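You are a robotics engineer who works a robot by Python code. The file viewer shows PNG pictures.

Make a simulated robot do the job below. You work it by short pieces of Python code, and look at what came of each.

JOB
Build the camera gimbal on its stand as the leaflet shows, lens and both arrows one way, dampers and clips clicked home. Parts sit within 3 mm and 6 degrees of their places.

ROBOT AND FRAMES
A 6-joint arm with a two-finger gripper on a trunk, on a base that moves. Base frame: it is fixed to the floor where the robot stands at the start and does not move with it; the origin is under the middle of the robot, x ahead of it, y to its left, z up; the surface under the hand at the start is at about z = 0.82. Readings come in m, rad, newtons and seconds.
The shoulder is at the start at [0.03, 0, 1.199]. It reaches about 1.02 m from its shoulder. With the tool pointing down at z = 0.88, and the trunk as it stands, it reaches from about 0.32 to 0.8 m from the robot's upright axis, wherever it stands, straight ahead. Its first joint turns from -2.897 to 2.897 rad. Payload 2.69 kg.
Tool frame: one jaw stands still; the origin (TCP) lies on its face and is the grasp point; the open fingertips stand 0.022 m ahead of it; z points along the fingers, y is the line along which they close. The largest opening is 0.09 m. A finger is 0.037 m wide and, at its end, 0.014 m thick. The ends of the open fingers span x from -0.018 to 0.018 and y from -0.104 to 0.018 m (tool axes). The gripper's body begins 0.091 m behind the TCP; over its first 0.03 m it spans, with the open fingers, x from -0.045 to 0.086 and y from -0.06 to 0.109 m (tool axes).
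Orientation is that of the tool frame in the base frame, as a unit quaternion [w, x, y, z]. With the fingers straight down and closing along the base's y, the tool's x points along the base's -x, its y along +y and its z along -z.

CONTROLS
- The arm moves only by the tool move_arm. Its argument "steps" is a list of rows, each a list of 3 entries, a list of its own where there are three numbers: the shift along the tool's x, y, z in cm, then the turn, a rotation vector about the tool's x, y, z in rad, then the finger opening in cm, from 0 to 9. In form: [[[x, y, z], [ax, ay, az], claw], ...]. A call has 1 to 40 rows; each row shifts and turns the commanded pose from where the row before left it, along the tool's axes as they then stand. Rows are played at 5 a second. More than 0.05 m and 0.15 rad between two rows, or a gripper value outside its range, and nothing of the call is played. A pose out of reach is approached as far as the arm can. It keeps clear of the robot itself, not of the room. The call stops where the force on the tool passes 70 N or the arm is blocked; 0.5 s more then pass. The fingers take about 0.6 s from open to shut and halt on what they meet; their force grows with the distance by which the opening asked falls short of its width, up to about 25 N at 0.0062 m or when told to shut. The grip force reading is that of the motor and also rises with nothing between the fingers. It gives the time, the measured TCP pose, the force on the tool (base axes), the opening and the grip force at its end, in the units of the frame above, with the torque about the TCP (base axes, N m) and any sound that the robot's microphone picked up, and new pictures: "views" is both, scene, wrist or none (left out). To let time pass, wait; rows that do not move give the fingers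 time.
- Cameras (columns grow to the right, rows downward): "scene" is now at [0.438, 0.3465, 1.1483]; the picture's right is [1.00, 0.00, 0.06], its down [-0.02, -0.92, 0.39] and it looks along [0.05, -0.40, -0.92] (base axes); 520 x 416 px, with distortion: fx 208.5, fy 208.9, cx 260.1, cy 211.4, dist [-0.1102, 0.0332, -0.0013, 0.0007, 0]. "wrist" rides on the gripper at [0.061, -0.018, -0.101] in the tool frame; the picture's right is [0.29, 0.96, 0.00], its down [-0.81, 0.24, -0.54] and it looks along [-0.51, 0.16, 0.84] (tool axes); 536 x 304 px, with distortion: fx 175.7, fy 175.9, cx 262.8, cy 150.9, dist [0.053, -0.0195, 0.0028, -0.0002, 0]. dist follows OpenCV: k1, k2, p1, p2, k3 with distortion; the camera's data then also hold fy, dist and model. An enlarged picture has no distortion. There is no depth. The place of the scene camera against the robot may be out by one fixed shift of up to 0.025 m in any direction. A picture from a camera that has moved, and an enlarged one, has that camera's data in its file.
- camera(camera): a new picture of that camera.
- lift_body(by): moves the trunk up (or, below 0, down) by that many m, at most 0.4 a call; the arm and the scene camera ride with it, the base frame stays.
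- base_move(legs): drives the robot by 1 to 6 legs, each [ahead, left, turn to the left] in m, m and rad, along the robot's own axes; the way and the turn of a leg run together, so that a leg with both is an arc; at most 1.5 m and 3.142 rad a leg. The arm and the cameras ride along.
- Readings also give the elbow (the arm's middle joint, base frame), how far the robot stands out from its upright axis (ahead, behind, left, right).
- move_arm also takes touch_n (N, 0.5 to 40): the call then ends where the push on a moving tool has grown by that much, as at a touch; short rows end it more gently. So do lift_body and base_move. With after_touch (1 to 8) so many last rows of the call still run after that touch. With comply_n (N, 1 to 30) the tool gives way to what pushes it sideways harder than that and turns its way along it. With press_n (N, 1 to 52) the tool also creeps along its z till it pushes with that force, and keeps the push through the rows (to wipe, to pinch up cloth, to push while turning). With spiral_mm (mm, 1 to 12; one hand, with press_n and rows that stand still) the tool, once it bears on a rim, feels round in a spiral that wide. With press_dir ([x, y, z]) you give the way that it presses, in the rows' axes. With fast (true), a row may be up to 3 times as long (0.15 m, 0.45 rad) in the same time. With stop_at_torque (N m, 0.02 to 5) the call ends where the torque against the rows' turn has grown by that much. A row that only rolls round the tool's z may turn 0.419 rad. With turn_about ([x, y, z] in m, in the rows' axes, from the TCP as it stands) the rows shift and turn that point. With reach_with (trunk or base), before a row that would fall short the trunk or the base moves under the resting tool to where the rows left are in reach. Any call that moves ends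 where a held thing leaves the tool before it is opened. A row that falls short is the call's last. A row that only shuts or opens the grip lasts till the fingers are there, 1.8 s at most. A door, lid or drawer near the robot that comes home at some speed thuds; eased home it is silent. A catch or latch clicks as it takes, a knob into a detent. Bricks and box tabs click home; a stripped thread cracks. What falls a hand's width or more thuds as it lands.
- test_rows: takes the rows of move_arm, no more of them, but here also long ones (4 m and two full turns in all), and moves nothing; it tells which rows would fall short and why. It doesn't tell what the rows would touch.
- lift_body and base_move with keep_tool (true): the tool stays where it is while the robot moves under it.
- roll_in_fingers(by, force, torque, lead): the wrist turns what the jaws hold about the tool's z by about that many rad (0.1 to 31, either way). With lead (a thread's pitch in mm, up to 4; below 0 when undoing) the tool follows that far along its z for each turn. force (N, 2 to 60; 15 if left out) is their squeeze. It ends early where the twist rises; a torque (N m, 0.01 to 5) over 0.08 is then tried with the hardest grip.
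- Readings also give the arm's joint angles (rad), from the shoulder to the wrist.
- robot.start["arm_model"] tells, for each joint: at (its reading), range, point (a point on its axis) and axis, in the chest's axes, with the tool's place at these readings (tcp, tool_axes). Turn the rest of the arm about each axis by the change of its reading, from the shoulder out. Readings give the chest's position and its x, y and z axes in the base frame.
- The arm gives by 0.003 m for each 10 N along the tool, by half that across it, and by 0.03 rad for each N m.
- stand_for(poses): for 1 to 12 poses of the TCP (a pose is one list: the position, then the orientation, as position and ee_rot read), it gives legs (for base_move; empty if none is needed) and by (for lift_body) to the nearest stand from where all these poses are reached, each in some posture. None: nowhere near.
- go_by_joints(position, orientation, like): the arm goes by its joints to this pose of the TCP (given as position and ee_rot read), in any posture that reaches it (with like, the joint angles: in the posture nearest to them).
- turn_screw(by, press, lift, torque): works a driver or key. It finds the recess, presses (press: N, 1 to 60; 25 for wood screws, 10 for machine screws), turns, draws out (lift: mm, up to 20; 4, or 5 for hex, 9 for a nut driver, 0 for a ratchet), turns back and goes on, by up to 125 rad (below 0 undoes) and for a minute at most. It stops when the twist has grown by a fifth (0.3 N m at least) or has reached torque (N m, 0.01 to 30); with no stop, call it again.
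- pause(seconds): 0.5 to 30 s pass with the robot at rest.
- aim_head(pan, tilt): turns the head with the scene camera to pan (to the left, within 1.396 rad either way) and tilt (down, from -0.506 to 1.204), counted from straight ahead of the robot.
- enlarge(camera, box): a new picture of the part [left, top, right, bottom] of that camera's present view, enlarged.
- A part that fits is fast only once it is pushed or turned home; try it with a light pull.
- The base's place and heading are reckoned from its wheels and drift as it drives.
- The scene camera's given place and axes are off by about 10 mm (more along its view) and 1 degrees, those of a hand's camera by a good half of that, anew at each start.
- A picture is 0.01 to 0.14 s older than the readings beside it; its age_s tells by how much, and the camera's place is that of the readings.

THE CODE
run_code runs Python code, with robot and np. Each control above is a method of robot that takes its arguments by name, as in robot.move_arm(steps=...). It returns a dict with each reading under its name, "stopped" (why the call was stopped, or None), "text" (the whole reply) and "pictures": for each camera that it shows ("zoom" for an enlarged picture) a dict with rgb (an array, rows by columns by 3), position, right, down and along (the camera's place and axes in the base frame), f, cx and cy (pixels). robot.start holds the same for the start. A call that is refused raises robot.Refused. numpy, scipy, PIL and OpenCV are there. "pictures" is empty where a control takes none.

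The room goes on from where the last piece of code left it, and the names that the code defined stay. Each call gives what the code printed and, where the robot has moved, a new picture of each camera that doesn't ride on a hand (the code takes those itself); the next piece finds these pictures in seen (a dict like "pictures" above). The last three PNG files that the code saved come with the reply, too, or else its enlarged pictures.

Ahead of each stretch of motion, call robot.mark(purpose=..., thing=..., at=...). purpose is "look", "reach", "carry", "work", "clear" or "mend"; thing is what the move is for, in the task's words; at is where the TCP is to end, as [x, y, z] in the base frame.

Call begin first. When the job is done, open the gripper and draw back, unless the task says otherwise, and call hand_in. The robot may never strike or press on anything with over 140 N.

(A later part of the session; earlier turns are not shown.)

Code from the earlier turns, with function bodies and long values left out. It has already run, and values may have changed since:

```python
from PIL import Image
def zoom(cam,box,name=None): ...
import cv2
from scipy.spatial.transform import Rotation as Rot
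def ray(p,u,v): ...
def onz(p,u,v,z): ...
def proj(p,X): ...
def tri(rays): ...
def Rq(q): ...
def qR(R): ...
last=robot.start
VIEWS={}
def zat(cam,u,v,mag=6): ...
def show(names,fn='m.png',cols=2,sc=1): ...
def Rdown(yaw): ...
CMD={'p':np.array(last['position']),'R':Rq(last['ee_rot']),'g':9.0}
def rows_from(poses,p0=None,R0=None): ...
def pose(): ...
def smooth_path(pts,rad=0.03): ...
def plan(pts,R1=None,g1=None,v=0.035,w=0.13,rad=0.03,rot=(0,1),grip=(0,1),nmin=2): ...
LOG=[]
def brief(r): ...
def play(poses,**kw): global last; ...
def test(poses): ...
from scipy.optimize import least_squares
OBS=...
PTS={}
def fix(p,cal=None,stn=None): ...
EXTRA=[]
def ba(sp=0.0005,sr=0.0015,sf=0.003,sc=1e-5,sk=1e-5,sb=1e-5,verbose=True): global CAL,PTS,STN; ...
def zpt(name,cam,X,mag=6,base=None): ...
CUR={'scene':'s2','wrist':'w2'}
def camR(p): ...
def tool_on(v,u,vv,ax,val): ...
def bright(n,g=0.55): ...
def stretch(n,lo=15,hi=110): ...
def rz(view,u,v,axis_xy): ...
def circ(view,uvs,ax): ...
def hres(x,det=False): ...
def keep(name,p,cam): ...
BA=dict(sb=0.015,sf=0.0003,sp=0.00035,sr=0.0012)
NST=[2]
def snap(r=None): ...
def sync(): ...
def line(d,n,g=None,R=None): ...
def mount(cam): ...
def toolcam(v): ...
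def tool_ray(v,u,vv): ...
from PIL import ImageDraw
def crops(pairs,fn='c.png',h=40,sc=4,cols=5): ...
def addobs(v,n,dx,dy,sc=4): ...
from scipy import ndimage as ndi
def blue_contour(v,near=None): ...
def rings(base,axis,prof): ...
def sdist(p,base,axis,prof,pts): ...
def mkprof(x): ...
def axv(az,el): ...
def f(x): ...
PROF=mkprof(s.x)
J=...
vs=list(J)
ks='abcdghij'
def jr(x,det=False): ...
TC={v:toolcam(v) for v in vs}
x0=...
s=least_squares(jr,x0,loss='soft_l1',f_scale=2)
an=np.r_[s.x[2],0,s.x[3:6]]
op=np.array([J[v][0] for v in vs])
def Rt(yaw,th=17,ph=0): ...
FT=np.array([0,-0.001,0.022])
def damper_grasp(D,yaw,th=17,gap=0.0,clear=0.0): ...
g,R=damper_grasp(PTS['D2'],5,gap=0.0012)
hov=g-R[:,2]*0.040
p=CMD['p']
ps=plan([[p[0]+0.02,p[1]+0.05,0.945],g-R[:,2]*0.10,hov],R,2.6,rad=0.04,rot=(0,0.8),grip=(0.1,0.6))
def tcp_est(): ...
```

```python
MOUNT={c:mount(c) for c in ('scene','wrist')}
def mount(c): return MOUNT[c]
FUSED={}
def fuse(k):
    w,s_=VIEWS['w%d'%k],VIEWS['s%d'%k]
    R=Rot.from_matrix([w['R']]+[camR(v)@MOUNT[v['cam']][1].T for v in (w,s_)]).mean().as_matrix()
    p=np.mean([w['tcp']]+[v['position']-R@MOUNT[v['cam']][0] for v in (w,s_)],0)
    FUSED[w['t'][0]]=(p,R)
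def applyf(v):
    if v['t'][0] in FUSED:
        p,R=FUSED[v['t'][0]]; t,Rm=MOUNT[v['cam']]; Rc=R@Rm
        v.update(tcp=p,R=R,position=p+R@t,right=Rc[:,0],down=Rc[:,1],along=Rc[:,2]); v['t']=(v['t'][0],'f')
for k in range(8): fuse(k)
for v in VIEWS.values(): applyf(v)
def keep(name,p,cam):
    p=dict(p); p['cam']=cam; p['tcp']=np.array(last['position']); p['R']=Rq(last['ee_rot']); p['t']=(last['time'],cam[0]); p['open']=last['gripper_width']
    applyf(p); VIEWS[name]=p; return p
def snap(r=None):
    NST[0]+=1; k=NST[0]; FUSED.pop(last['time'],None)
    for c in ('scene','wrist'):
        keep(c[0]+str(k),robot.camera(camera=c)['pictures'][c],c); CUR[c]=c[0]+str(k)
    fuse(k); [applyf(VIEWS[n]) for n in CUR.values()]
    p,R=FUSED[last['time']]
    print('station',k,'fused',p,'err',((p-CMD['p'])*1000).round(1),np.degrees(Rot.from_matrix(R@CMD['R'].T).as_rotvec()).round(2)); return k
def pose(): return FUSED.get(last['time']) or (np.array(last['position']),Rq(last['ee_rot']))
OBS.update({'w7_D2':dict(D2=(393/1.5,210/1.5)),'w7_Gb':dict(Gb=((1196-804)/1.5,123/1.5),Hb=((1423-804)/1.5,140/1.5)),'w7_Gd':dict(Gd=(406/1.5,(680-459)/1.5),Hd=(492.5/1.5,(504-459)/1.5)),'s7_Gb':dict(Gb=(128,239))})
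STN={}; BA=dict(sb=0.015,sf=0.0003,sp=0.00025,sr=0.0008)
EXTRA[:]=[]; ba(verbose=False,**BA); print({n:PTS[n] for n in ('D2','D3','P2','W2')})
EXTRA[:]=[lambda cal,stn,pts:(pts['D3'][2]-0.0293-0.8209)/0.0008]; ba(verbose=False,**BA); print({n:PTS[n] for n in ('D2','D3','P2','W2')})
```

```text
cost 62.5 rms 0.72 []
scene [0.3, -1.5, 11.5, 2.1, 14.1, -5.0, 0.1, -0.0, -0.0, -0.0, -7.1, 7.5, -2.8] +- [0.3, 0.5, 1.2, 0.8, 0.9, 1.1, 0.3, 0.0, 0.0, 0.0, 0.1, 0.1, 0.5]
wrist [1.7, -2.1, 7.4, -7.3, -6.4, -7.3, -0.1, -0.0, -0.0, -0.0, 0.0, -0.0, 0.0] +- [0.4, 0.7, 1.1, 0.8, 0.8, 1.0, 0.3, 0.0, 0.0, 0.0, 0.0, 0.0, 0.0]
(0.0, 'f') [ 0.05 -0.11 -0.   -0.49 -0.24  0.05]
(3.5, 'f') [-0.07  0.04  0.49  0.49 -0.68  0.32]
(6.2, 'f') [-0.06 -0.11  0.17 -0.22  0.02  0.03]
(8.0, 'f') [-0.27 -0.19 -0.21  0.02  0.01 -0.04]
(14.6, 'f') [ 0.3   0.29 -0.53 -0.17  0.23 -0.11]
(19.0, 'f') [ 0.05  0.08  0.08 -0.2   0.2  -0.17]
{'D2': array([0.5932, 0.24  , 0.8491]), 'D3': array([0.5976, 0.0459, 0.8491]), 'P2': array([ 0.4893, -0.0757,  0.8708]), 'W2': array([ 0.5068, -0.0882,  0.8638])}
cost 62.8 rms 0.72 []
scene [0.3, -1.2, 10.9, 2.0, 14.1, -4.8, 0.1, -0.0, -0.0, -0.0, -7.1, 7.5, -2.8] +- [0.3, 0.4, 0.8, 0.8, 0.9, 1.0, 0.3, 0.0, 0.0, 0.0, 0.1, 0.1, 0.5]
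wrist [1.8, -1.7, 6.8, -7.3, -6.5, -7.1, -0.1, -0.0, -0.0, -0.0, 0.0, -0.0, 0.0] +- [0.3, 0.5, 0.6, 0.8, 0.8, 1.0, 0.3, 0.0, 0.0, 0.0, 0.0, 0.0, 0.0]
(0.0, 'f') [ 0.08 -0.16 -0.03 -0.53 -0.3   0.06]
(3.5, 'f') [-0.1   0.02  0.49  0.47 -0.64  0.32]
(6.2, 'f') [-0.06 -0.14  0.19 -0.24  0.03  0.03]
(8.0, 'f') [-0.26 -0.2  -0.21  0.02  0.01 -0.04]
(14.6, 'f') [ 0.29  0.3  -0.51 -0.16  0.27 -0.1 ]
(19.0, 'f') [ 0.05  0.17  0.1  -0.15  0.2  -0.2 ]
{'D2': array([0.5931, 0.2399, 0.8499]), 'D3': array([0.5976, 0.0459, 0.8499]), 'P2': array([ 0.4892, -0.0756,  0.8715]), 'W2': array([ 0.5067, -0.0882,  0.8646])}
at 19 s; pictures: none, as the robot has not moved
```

```python
print('face',[(tool_on('w3_g',u/2.5,v/2.5,0,-0.014)*1000).round(1) for u,v in [(835,412),(831,472),(825,535),(820,600)]])
for h in (0.013,0.014,0.015): print(h,(tool_on('w6_t',1265/3,135/3,0,h)*1000).round(1),(tool_on('w6_t',1114/3,550/3,0,-h)*1000).round(1))
TAB=0.8206
sync()
g,R=damper_grasp(PTS['D2'],5,gap=0.0012)
g0,_=damper_grasp(PTS['D2'],5,gap=0.0002)
ps=plan([g-R[:,2]*0.007],R,2.6,v=0.012)
r=play(ps); k=snap(); 
keep(f'w{k}_g',zat('wrist',235,150,3.2),'wrist'); show([bright(f'w{k}_g')],'a.png',sc=2.5)
```

```text
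face [array([-14. ,  -0.3,  19. ]), array([-14. ,  -0.3,   9.3]), array([-14. ,  -0.4,   0.2]), array([-14. ,  -0.4,  -8. ])]
0.013 [13.   1.1 27.4] [-13.   -0.7  18.9]
0.014 [14.   0.7 24.8] [-14.   -0.5  20.4]
0.015 [15.   0.3 22.2] [-15.   -0.3  22. ]
t 20.2 p [0.5934 0.2473 0.8485] err mm [ 0.9564 -0.4046 -0.1094] rot err deg [ 0.14  0.2  -0.1 ] F [0.9, 0.3, 0.2] T [0.0, 0.04, -0.01] w 0.0247 gf 0.0 stopped None ["joints allow a turn about the tool's z of: [3.316, -2.618]"]
station 8 fused [0.5932 0.2474 0.8484] err [ 0.8 -0.3 -0.2] [ 0.15  0.17 -0.09]
at 20 s; pictures: scene, a.png
```

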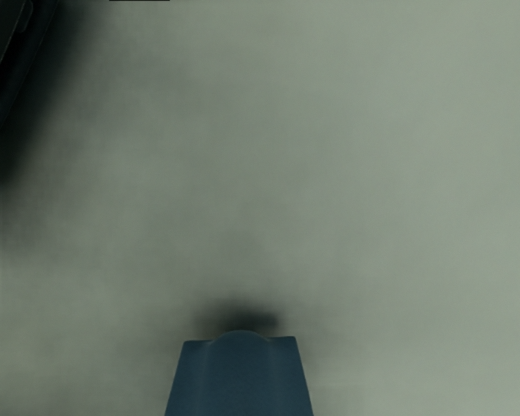

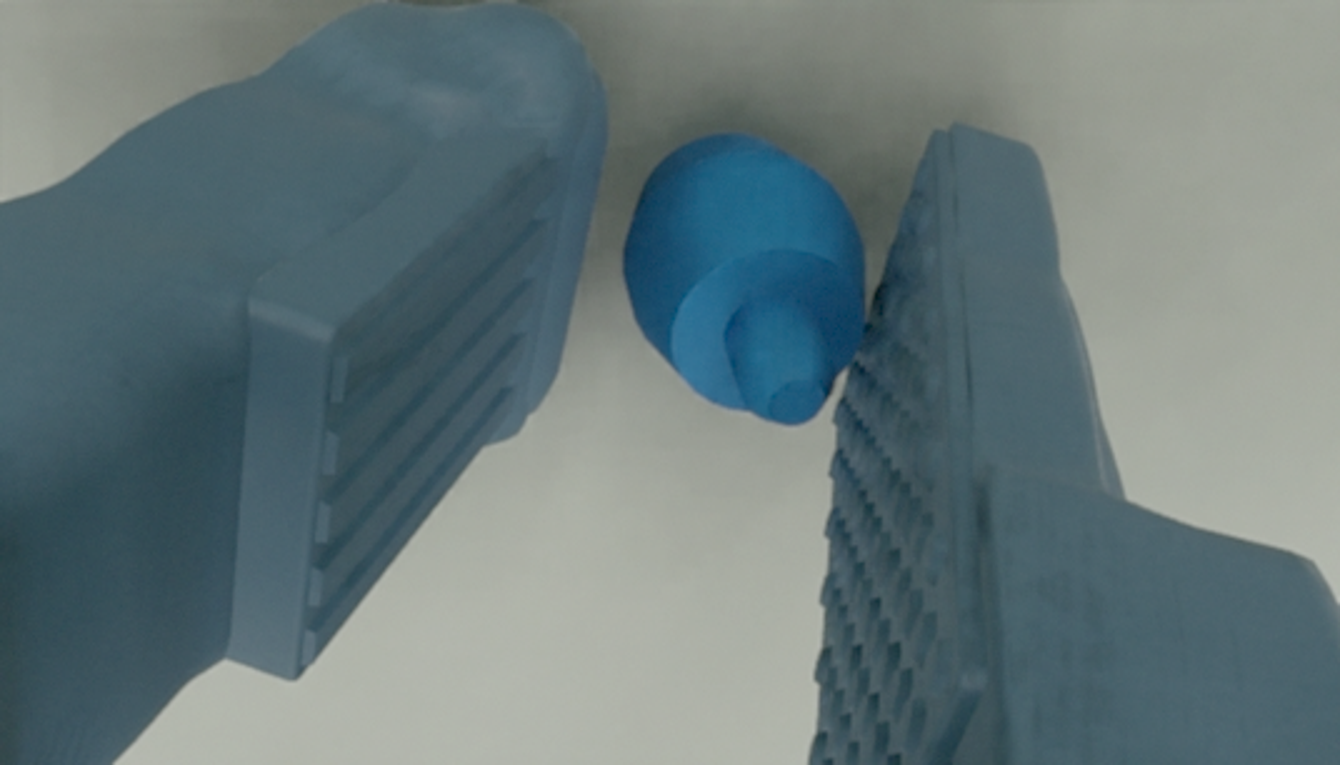

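```python
FT=np.array([0,0,0.022])
def blue_edge(v,near):
    a=VIEWS[v]['rgb'].astype(float); s=(a[...,2]-a[...,0])/(a[...,2]+a[...,0]+10)
    m=ndi.binary_opening((s>0.5)&(a[...,2]>45),iterations=2).astype(np.uint8)
    cs,_=cv2.findContours(m,cv2.RETR_EXTERNAL,cv2.CHAIN_APPROX_NONE)
    c=max(cs,key=lambda c: cv2.pointPolygonTest(c,(float(near[0]),float(near[1])),True))[:,0,:].astype(float)
    cs_=ndi.gaussian_filter1d(c,3,axis=0,mode='wrap'); t=np.roll(cs_,-1,0)-np.roll(cs_,1,0); n=np.c_[t[:,1],-t[:,0]]; n/=np.linalg.norm(n,axis=1)[:,None]+1e-9
    if np.mean(np.sum(n*(cs_-cs_.mean(0)),1))<0: n=-n
    out=[]; ts=np.arange(-3,5.01,0.25)
    for q,nn in zip(cs_[::2],n[::2]):
        P=q+ts[:,None]*nn; r=ndi.map_coordinates(a[...,0],[P[:,1],P[:,0]],order=1)
        lo,hi=r[:4].mean(),r[-6:].mean()
        if hi>62 and r[-8:].min()>0.8*hi:
            i=np.argmax(r>(lo+hi)/2); out.append(q+nn*(ts[i]-0.125)+0.5)
    return np.array(out)
def fit_damper(v,base0,ax0,frame='tool',fn='b.png',wz=0.0,wa=0.0):
    p=toolcam(v) if frame=='tool' else fix(v); base0=np.array(base0,float); ax0=np.array(ax0,float)
    pts=blue_edge(v,proj(p,base0+ax0*0.012))
    e1=np.cross(ax0,[0,1,0.]);e1/=np.linalg.norm(e1);e2=np.cross(ax0,e1); c0=base0+ax0*0.010
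    def un(x):
        a=ax0+e1*x[3]/50+e2*x[4]/50; a/=np.linalg.norm(a); return c0+x[:3]/1000-a*0.010,a
    d=c0-p['position']; d/=np.linalg.norm(d)
    def f(x): return np.r_[sdist(p,*un(x),PROF,pts),wz*(x[:3]@d),wa*x[3:5]]
    s=least_squares(f,np.zeros(5)+1e-3,loss='soft_l1',f_scale=0.7,diff_step=None); b,a=un(s.x)
    if fn:
        im=Image.fromarray(bright(v)).resize((int(VIEWS[v]['rgb'].shape[1]*2.5),int(VIEWS[v]['rgb'].shape[0]*2.5)),Image.BICUBIC); dr=ImageDraw.Draw(im)
        R_=rings(b,a,PROF)
        for i in (3,6):
            for q in proj(p,R_[i])*2.5: dr.point(list(q),fill='yellow')
        for q in pts*2.5: dr.point(list(q),fill='red')
        im.save(fn)
    print('centre',((b+a*0.01)*1000).round(1),'base',(b*1000).round(1),'axis',a.round(3),'n',len(pts),'rms',np.std(s.fun).round(2)); return b,a
p,R=pose(); fit_damper('w8_g',R.T@(PTS['D2']-[0,0,0.0293]-p),R.T@[0,0,1]); print(R.T@(PTS['D2']-[0,0,0.0293]-p),R.T@[0,0,1])
CMD['p']=p
g0,R=damper_grasp(PTS['D2'],5,gap=0.0004)
ps=[(p+(g0-p)*f_,R,2.6) for f_ in (0.25,0.5,0.65,0.8,0.9,1.0)]+[(g0+R[:,2]*0.0007*i,R,2.6) for i in (1,2,3)]
r=play(ps,touch_n=2.0); k=snap(); print(g0)
keep(f'w{k}_g',zat('wrist',235,150,3.2),'wrist')
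p,R=pose(); fit_damper(f'w{k}_g',R.T@(PTS['D2']-[0,0,0.0293]-p),R.T@[0,0,1]); print(R.T@(PTS['D2']-[0,0,0.0293]-p),R.T@[0,0,1])
```

```text
centre [  0.4 -12.3  15.3] base [  0.4 -15.3  24.9] axis [ 0.     0.299 -0.954] n 43 rms 0.09
[ 0.0006 -0.0153  0.0244] [ 0.0027  0.2952 -0.9554]
t 21.5 p [0.5928 0.2484 0.845 ] err mm [0. 0. 0.] rot err deg [ 0.14  0.2  -0.1 ] F [0.2, 0.2, -0.3] T [0.01, -0.03, 0.01] w 0.0247 gf 0.0 stopped stopped in row 4: the force on the tool changed by as much as was asked; the commanded pose now lies on the row's line, as far along as the tool got ["joints allow a turn about the tool's z of: [3.316, -2.618]", "stopped in row 4: the force on the tool changed by as much as was asked; the commanded pose now lies on the row's line, as far along as the tool got"]
station 9 fused [0.5924 0.2484 0.8458] err [-0.4  0.   0.8] [ 0.12  0.16 -0.1 ]
[0.5924 0.248  0.8416]
centre [  0.7 -12.1  12.2] base [  0.7 -15.1  21.7] axis [ 0.001  0.296 -0.955] n 50 rms 0.09
[-0.     -0.0156  0.0216] [ 0.0027  0.2946 -0.9556]
at 22 s; pictures: scene, b.png
```

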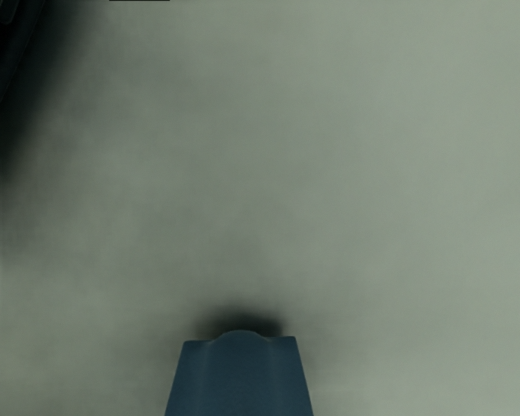

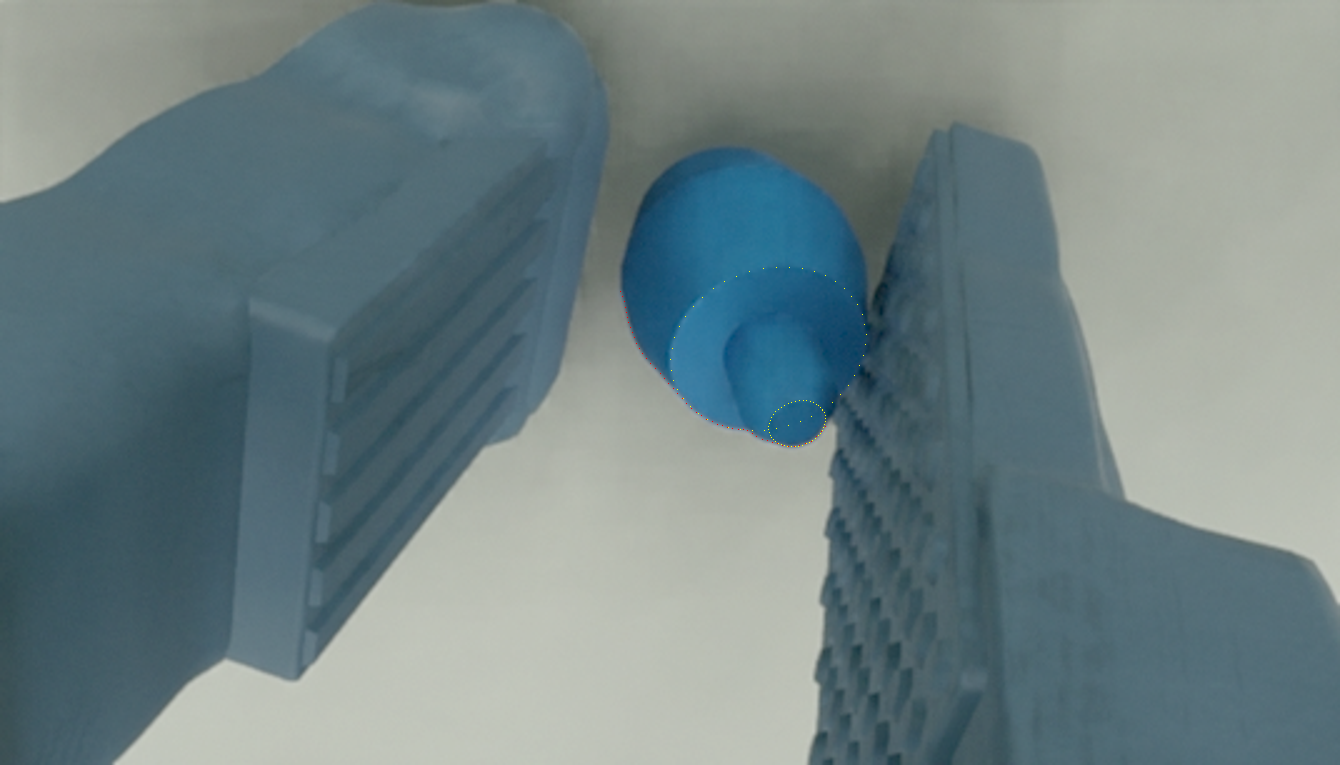

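```python
def blue_edge(v,near):
    a=VIEWS[v]['rgb'].astype(float); s=(a[...,2]-a[...,0])/(a[...,2]+a[...,0]+6)
    m=ndi.binary_opening((s>0.5)&(a[...,2]>30),iterations=2).astype(np.uint8)
    cs,_=cv2.findContours(m,cv2.RETR_EXTERNAL,cv2.CHAIN_APPROX_NONE)
    c=max(cs,key=lambda c: cv2.pointPolygonTest(c,(float(near[0]),float(near[1])),True))[:,0,:].astype(float)
    cs_=ndi.gaussian_filter1d(c,3,axis=0,mode='wrap'); t=np.roll(cs_,-1,0)-np.roll(cs_,1,0); n=np.c_[t[:,1],-t[:,0]]; n/=np.linalg.norm(n,axis=1)[:,None]+1e-9
    if np.mean(np.sum(n*(cs_-cs_.mean(0)),1))<0: n=-n
    out=[]; ts=np.arange(-3,5.01,0.25)
    for q,nn in zip(cs_[::2],n[::2]):
        P=q+ts[:,None]*nn; r=ndi.map_coordinates(a[...,0],[P[:,1],P[:,0]],order=1); ss=ndi.map_coordinates(s,[P[-6:,1],P[-6:,0]],order=1)
        lo,hi=r[:4].mean(),r[-6:].mean()
        if hi>lo+14 and r[-8:].min()>0.8*hi and ss.max()<0.1:
            i=np.argmax(r>(lo+hi)/2); out.append(q+nn*(ts[i]-0.125)+0.5)
    return np.array(out)
R=CMD['R']; p=CMD['p']; Y=Rdown(5)[:,1]
ps=[(p-Y*0.0008,R,2.15),(p-Y*0.0008-[0,0,0.0008],R,2.15),(p-Y*0.0006-[0,0,0.0018],R,2.15),(p-Y*0.0005-[0,0,0.0025],R,2.15),(p-Y*0.0005-[0,0,0.0025],R,1.75),(p-Y*0.0005-[0,0,0.0025],R,1.75)]
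r=play(ps); k=snap()
keep(f'w{k}_g',zat('wrist',235,150,3.2),'wrist')
hb,ha=fit_damper(f'w{k}_g',[0.0005,-0.0135,0.0195],[0,0.29,-0.957])
```

```text
t 22.9 p [0.5926 0.2481 0.8442] err mm [-0.2436  0.1981  1.7   ] rot err deg [ 0.05 -0.26 -0.17] F [-0.7, -1.0, 2.1] T [-0.05, -0.01, 0.0] w 0.0201 gf 9.3 stopped None ['mean force: [0.07, -0.62, 2.17]', "joints allow a turn about the tool's z of: [3.316, -2.618]"]
station 10 fused [0.5928 0.2476 0.8443] err [-0.  -0.3  1.8] [-0.02 -0.24 -0.07]
centre [  0.7 -10.8  10.8] base [  0.6 -13.9  20.3] axis [ 0.002  0.307 -0.952] n 72 rms 0.19
at 23 s; pictures: scene, b.png
```

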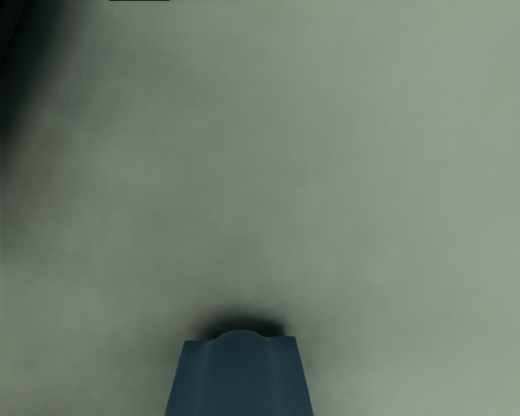

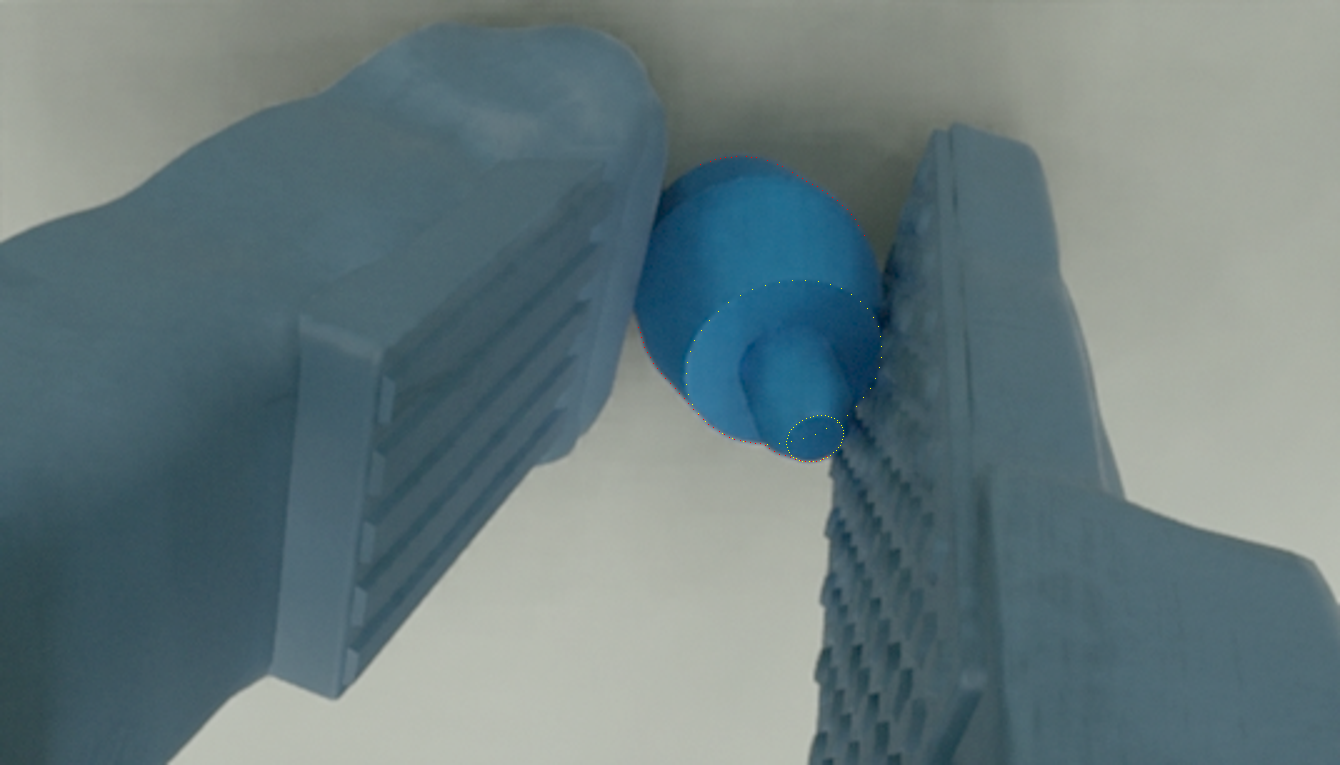

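```python
robot.mark(purpose='carry',thing='damper',at=[0.488,-0.068,0.888])
p=pose()[0]; q=CMD['p']+[0,0,0.0055]
r=play([((CMD['p']+q)/2,R,1.75)]+[(q,R,1.75)]*4); k=snap()
keep(f'w{k}_g',zat('wrist',235,150,3.2),'wrist')
hb,ha=fit_damper(f'w{k}_g',hb,ha)
```

```text
t 24.0 p [0.5932 0.2467 0.8481] err mm [ 0.3564 -1.2019  0.1   ] rot err deg [ 0.05 -0.26 -0.17] F [0.0, -0.1, -0.7] T [0.04, 0.02, 0.03] w 0.0201 gf 9.3 stopped None ['mean force: [0.15, 0.32, -0.19]', "joints allow a turn about the tool's z of: [3.316, -2.618]"]
station 11 fused [0.5924 0.2468 0.8485] err [-0.5 -1.1  0.5] [ 0.03 -0.25 -0.11]
centre [  0.7 -10.8  10.7] base [  0.7 -13.9  20.2] axis [ 0.004  0.307 -0.952] n 87 rms 0.21
at 24 s; pictures: scene, b.png
```

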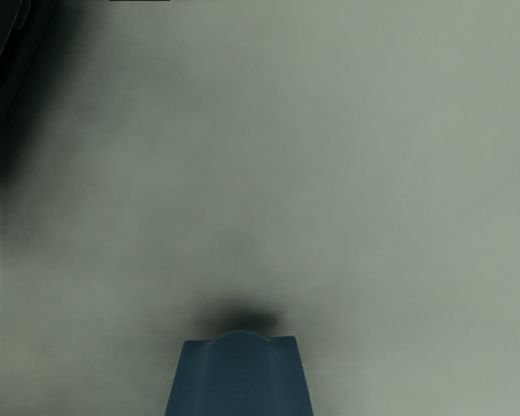

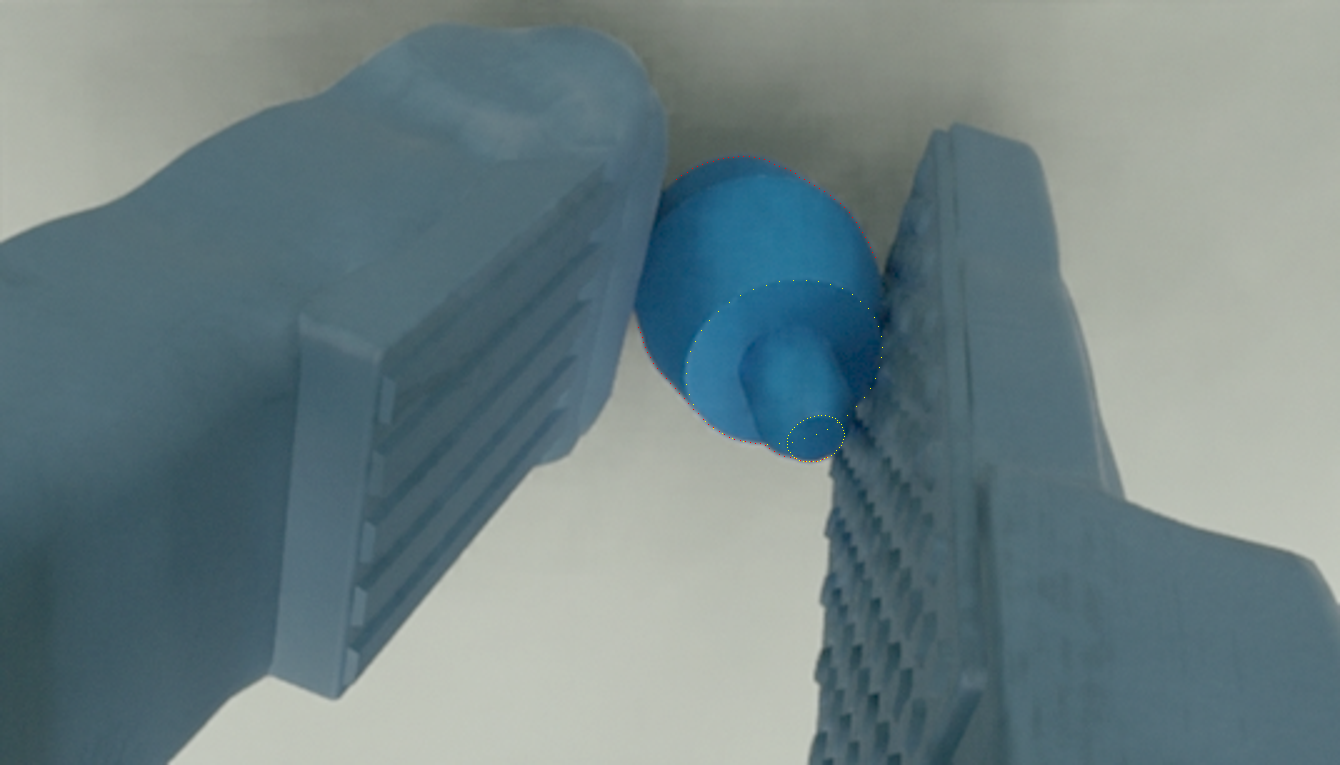

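```python
def over_pin(P,yaw,hb,ha,dz):
    th=np.degrees(np.arctan2(ha[1],-ha[2])); R=Rt(yaw,th)
    a=R@ha; c=np.cross(a,[0,0,1]); R=Rot.from_rotvec(c).as_matrix()@R
    return P+[0,0,dz]-R@hb,R
tgt,R=over_pin(PTS['P2'],5,hb,ha,0.004); print(tgt)
p=CMD['p']
ps=plan([[p[0],p[1]-0.005,0.89],[tgt[0]+0.03,tgt[1]+0.09,0.92],[tgt[0],tgt[1],0.915],tgt],R,v=0.03,rad=0.03); test(ps)
r=play(ps); k=snap()
keep(f'w{k}_g',zat('wrist',235,150,3.2),'wrist')
hb,ha=fit_damper(f'w{k}_g',hb,ha)
show([f'w{k}'],'a.png',sc=2)
```

```text
[ 0.4894 -0.0686  0.899 ]
16 every row is in reach
t 28.1 p [ 0.4883 -0.0685  0.8977] err mm [-1.0871  0.0964 -1.3365] rot err deg [ 0.08 -0.14  0.35] F [0.2, 0.3, -0.3] T [-0.01, -0.03, -0.01] w 0.0201 gf 8.9 stopped None ["joints allow a turn about the tool's z of: [3.84, -2.094]"]
station 12 fused [ 0.4892 -0.0688  0.8983] err [-0.2 -0.2 -0.7] [ 0.04 -0.13  0.37]
centre [  0.6 -10.8  10.9] base [  0.5 -13.8  20.4] axis [ 0.002  0.303 -0.953] n 65 rms 0.16
at 28 s; pictures: scene, b.png, a.png
```

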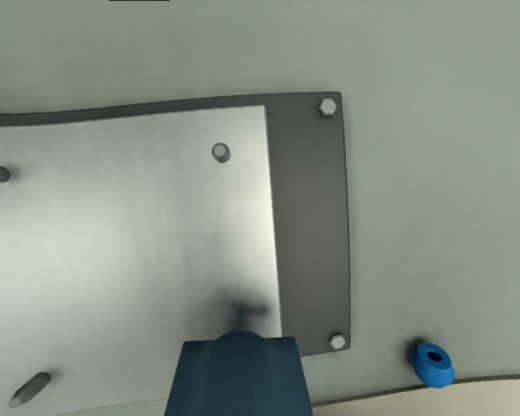

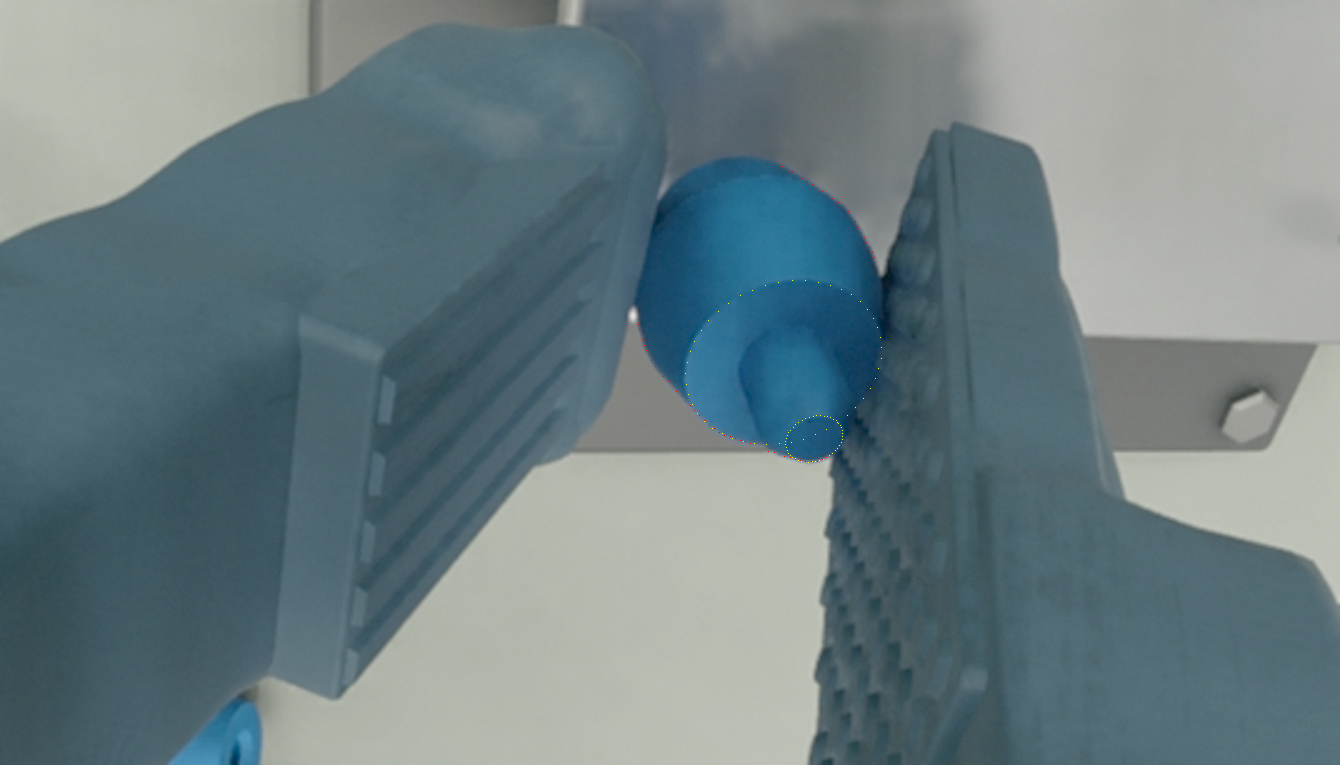

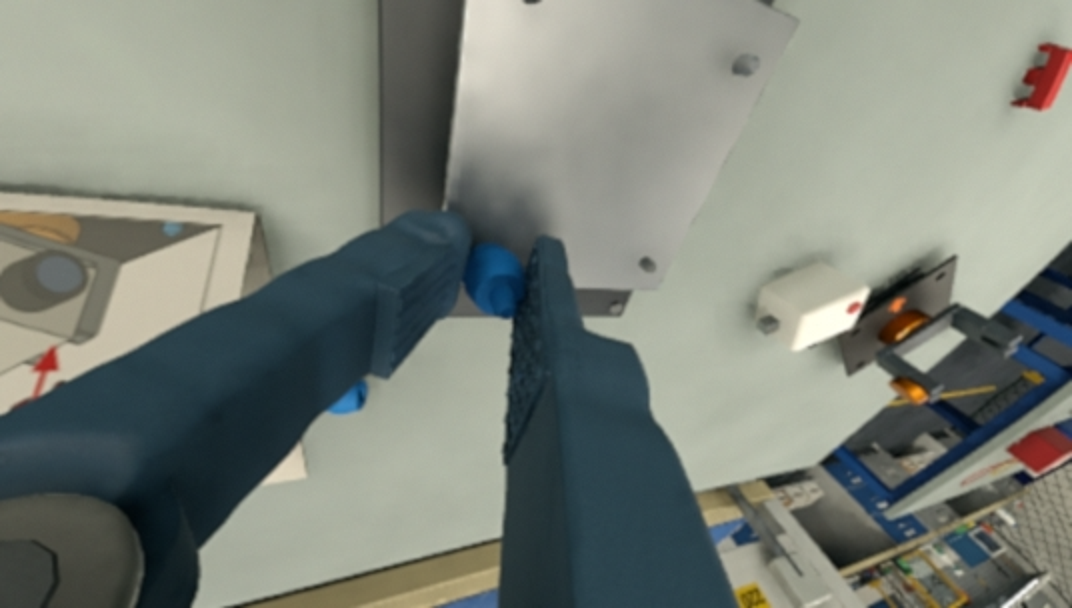

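```python
def look(pairs):
    k=NST[0]; out=[]
    for c,n in pairs:
        v=f'{c}{k}_{n}'; zpt(v,'scene' if c=='s' else 'wrist',PTS[n]); out.append((v,n))
    crops(out); return out
look([('s','P1'),('s','P3'),('s','B1'),('s','B2'),('s','W1'),('w','P1'),('w','P4'),('w','B1'),('w','W1'),('w','W4')])
p,R=pose(); print((p+R@hb-PTS['P2'])*1000,R@ha)
```

```text
[ 0.0081 -0.0801  3.0726] [-0.     -0.0053  1.    ]
at 28 s; pictures: c.png
```

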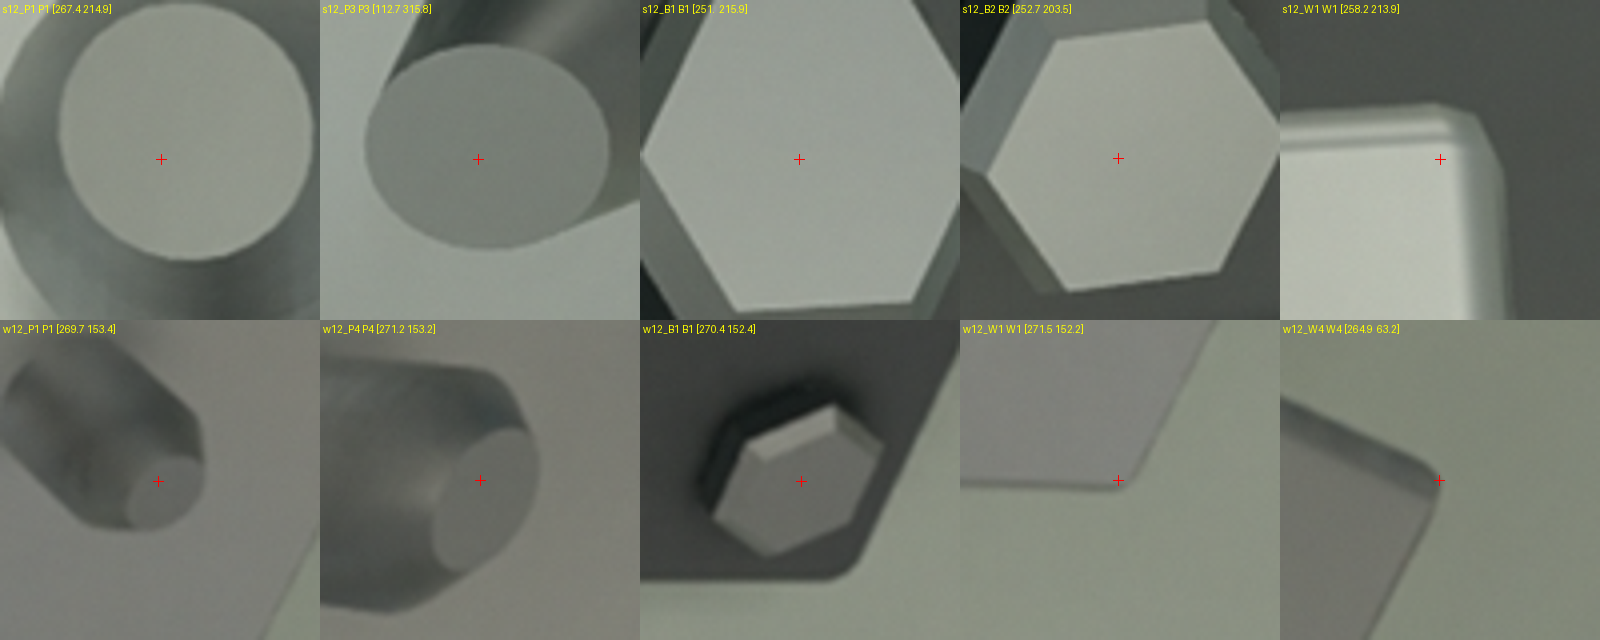

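```python
def annotate(lst):
    k=NST[0]; new=[addobs(f'{c}{k}_{n}',n,dx,dy) for c,n,dx,dy in lst]
    for v,n,c in new: OBS.setdefault(v,{})[n]=c
def vpose():
    p,R=pose(); s=STN.get((last['time'],'f'),np.zeros(6)); return p+s[:3],Rot.from_rotvec(s[3:]).as_matrix()@R
annotate([('s','P1',25,-28),('s','P3',9,-12),('s','B1',18,-9),('s','B2',20,-3),('w','P1',8,11),('w','P4',5,19),('w','B1',5,10)])
ba(verbose=False,**BA)
p,R=vpose(); e=p+R@hb-PTS['P2']; print(e*1000)
robot.mark(purpose='work',thing='damper',at=[0.489,-0.0686,0.888])
q=CMD['p']-[e[0],e[1],0]
ps=[(q-[0,0,d/1000],CMD['R'],1.75) for d in (1.5,3,4,5,6,7,8,9,10,11)]
r=play(ps,touch_n=5); k=snap()
keep(f'w{k}_g',zat('wrist',235,150,3.2),'wrist')
hb2,ha2=fit_damper(f'w{k}_g',hb,ha); p,R=pose(); print((p+R@hb2-PTS['P2'])*1000,R@ha2)
```

```text
cost 66.2 rms 0.71 []
scene [0.4, -1.1, 11.0, 2.4, 14.1, -5.0, 0.1, -0.0, -0.0, -0.0, -7.2, 7.5, -2.5] +- [0.3, 0.3, 0.6, 0.8, 0.7, 0.9, 0.3, 0.0, 0.0, 0.0, 0.1, 0.1, 0.4]
wrist [1.7, -1.5, 6.6, -7.1, -6.3, -7.2, -0.1, 0.0, -0.0, -0.0, 0.0, -0.0, -0.0] +- [0.3, 0.4, 0.6, 0.8, 0.7, 0.8, 0.3, 0.0, 0.0, 0.0, 0.0, 0.0, 0.0]
(0.0, 'f') [ 0.12 -0.2  -0.02 -0.63 -0.44  0.07]
(3.5, 'f') [ 0.02  0.09  0.45  0.39 -0.9   0.29]
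(6.2, 'f') [-0.06 -0.12  0.22 -0.28  0.05  0.08]
(8.0, 'f') [-0.26 -0.19 -0.2   0.02  0.01 -0.04]
(14.6, 'f') [ 0.33  0.38 -0.49 -0.3   0.07 -0.21]
(19.0, 'f') [ 0.04  0.24  0.14 -0.09  0.2  -0.2 ]
(28.1, 'f') [-0.2  -0.19 -0.09  0.21  0.42  0.2 ]
[-0.3311 -0.3079  2.6032]
t 30.3 p [ 0.4895 -0.0685  0.8893] err mm [-0.2182 -0.2115  1.2635] rot err deg [ 0.08 -0.12  0.24] F [-0.8, -0.5, 2.5] T [-0.02, 0.04, 0.01] w 0.0201 gf 9.1 stopped None ["joints allow a turn about the tool's z of: [3.84, -2.094]"]
station 13 fused [ 0.4896 -0.0685  0.8892] err [-0.2 -0.2  1.2] [ 0.04 -0.12  0.3 ]
centre [  0.6 -10.8  10.4] base [  0.7 -13.9  19.9] axis [-0.001  0.303 -0.953] n 45 rms 0.13
[ 0.127   0.0267 -5.9458] [ 0.003  -0.0047  1.    ]
at 30 s; pictures: scene, b.png
```

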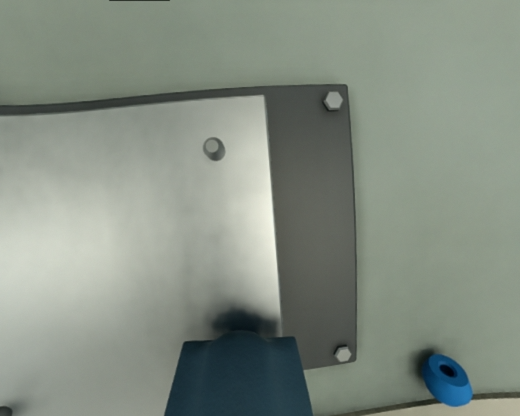

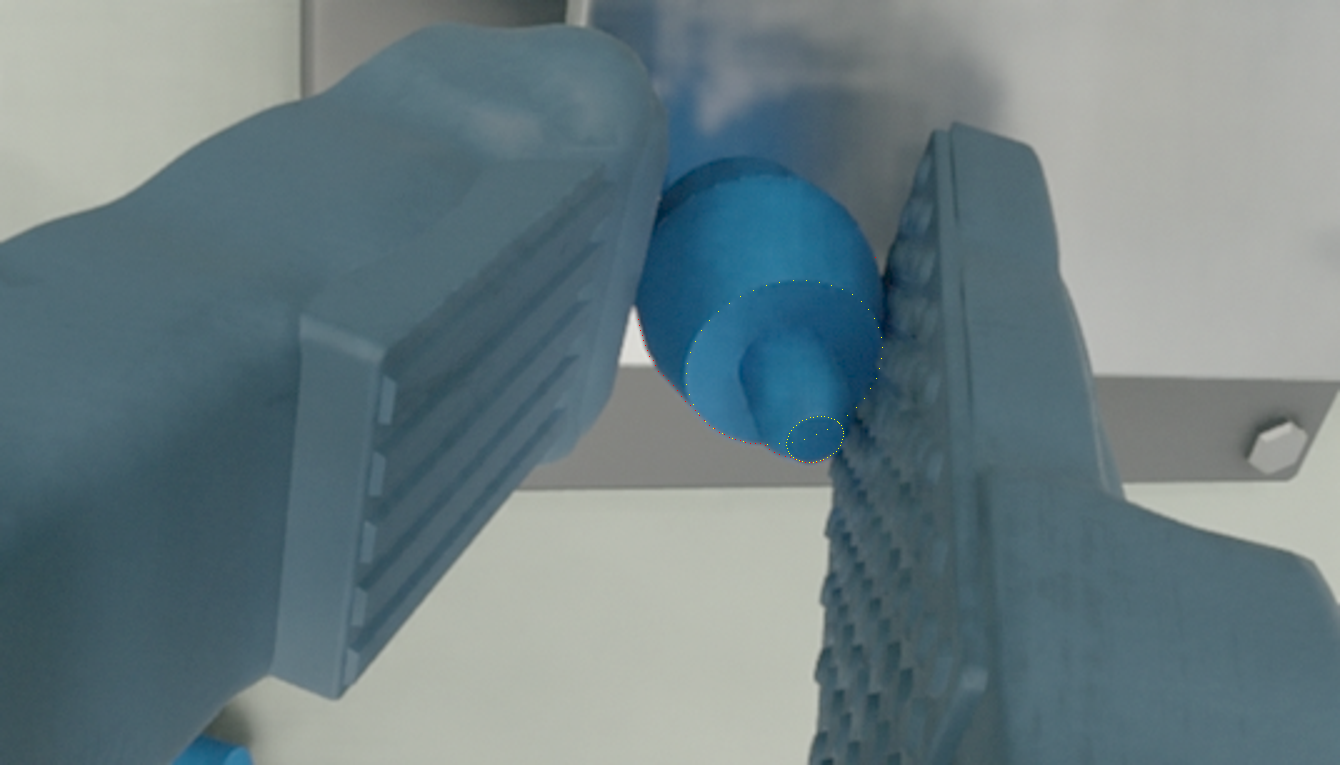

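```python
q=CMD['p']
ps=[(q-[0,0,d/1000],CMD['R'],1.45) for d in (0.5,1.3,2.1,2.9,3.7)]
r=play(ps,touch_n=13); k=snap()
keep(f'w{k}_g',zat('wrist',235,150,3.2),'wrist')
hb2,ha2=fit_damper(f'w{k}_g',hb,ha); p,R=pose(); print((p+R@hb2-PTS['P2'])*1000,R@ha2)
```

```text
t 31.7 p [ 0.4899 -0.0685  0.8878] err mm [ 0.1818 -0.2115  3.4635] rot err deg [ 0.07 -0.01  0.25] F [-5.1, -0.2, 12.5] T [-0.06, 0.03, 0.0] w 0.02 gf 18.9 stopped None ["joints allow a turn about the tool's z of: [3.84, -2.094]", 'heard: snap']
station 14 fused [ 0.4894 -0.0689  0.8881] err [-0.3 -0.6  3.7] [ 0.08 -0.01  0.3 ]
centre [  0.7 -10.7  10.3] base [  0.7 -13.7  19.8] axis [ 0.002  0.306 -0.952] n 43 rms 0.12
[-0.0944 -0.3062 -6.9456] [ 0.0018 -0.003   1.    ]
at 32 s; pictures: scene, b.png
```

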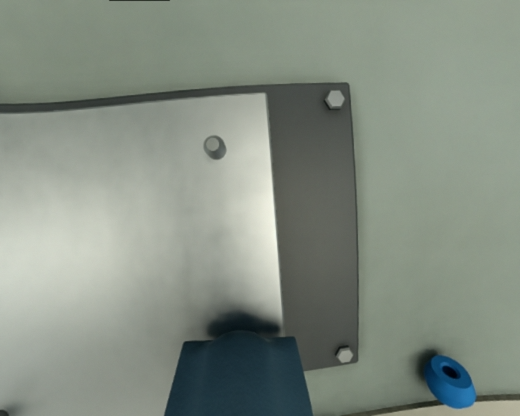

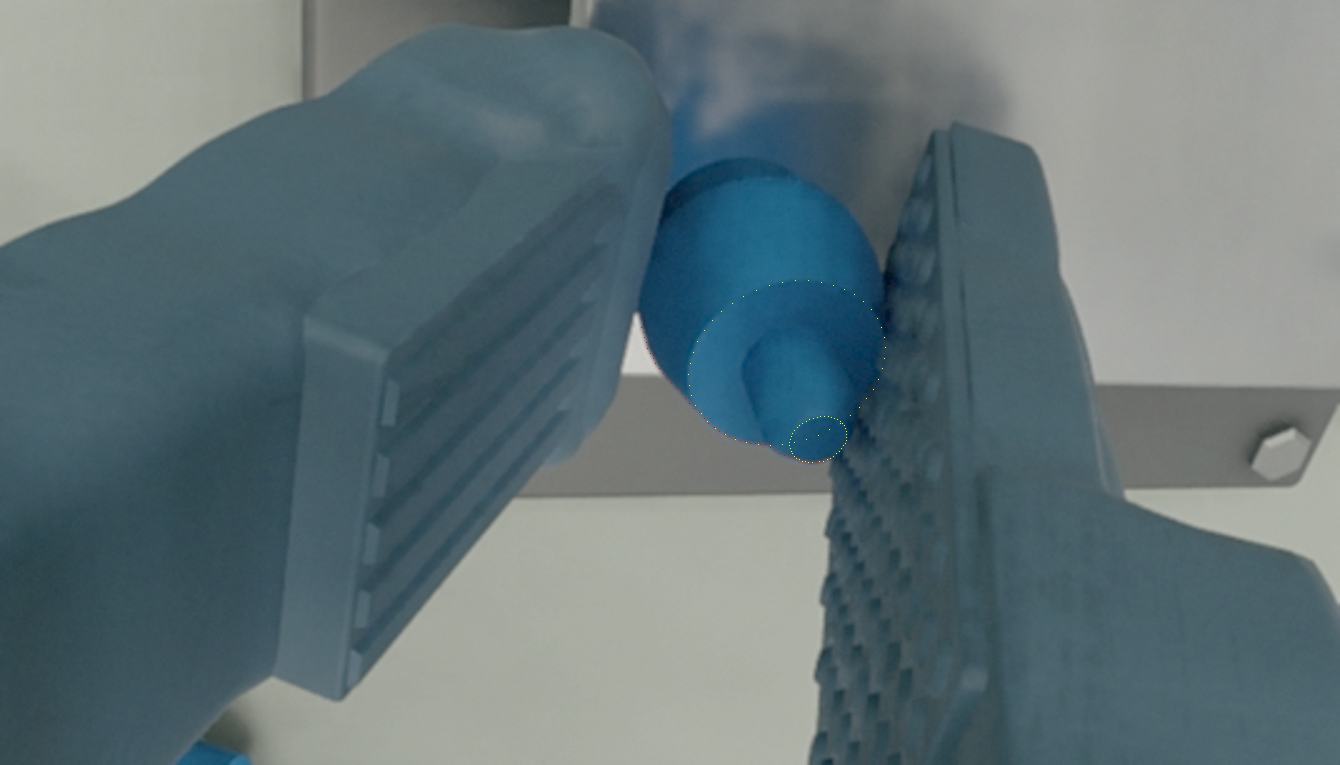

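```python
q=CMD['p']
ps=[(q+[0,0,d/1000],CMD['R'],1.45) for d in (2.5,4.2,5.2,5.2,5.2)]
r=play(ps); k=snap()
keep(f'w{k}_g',zat('wrist',235,150,3.2),'wrist')
hb2,ha2=fit_damper(f'w{k}_g',hb,ha,fn=None); p,R=pose(); print((p+R@hb2-PTS['P2'])*1000,R@ha2)
keep(f's{k}_d3',zat('scene',449,381,6),'scene'); show([f's{k}_d3'],'a.png')
```

```text
t 32.8 p [ 0.49   -0.0684  0.8878] err mm [ 0.2818 -0.1115 -1.7365] rot err deg [-0.04 -0.03  0.37] F [-3.3, -1.1, -1.3] T [-0.11, -0.02, -0.02] w 0.02 gf 18.5 stopped None ['mean force: [-3.16, -1.18, -2.2]', "joints allow a turn about the tool's z of: [3.84, -2.094]"]
station 15 fused [ 0.4895 -0.0688  0.8881] err [-0.2 -0.6 -1.5] [-0.01  0.02  0.34]
centre [  1.1 -10.7   9.7] base [  1.1 -13.7  19.2] axis [ 0.007  0.297 -0.955] n 43 rms 0.12
[-0.3696 -0.4322 -6.3528] [-0.0014 -0.011   0.9999]
at 33 s; pictures: scene, a.png
```

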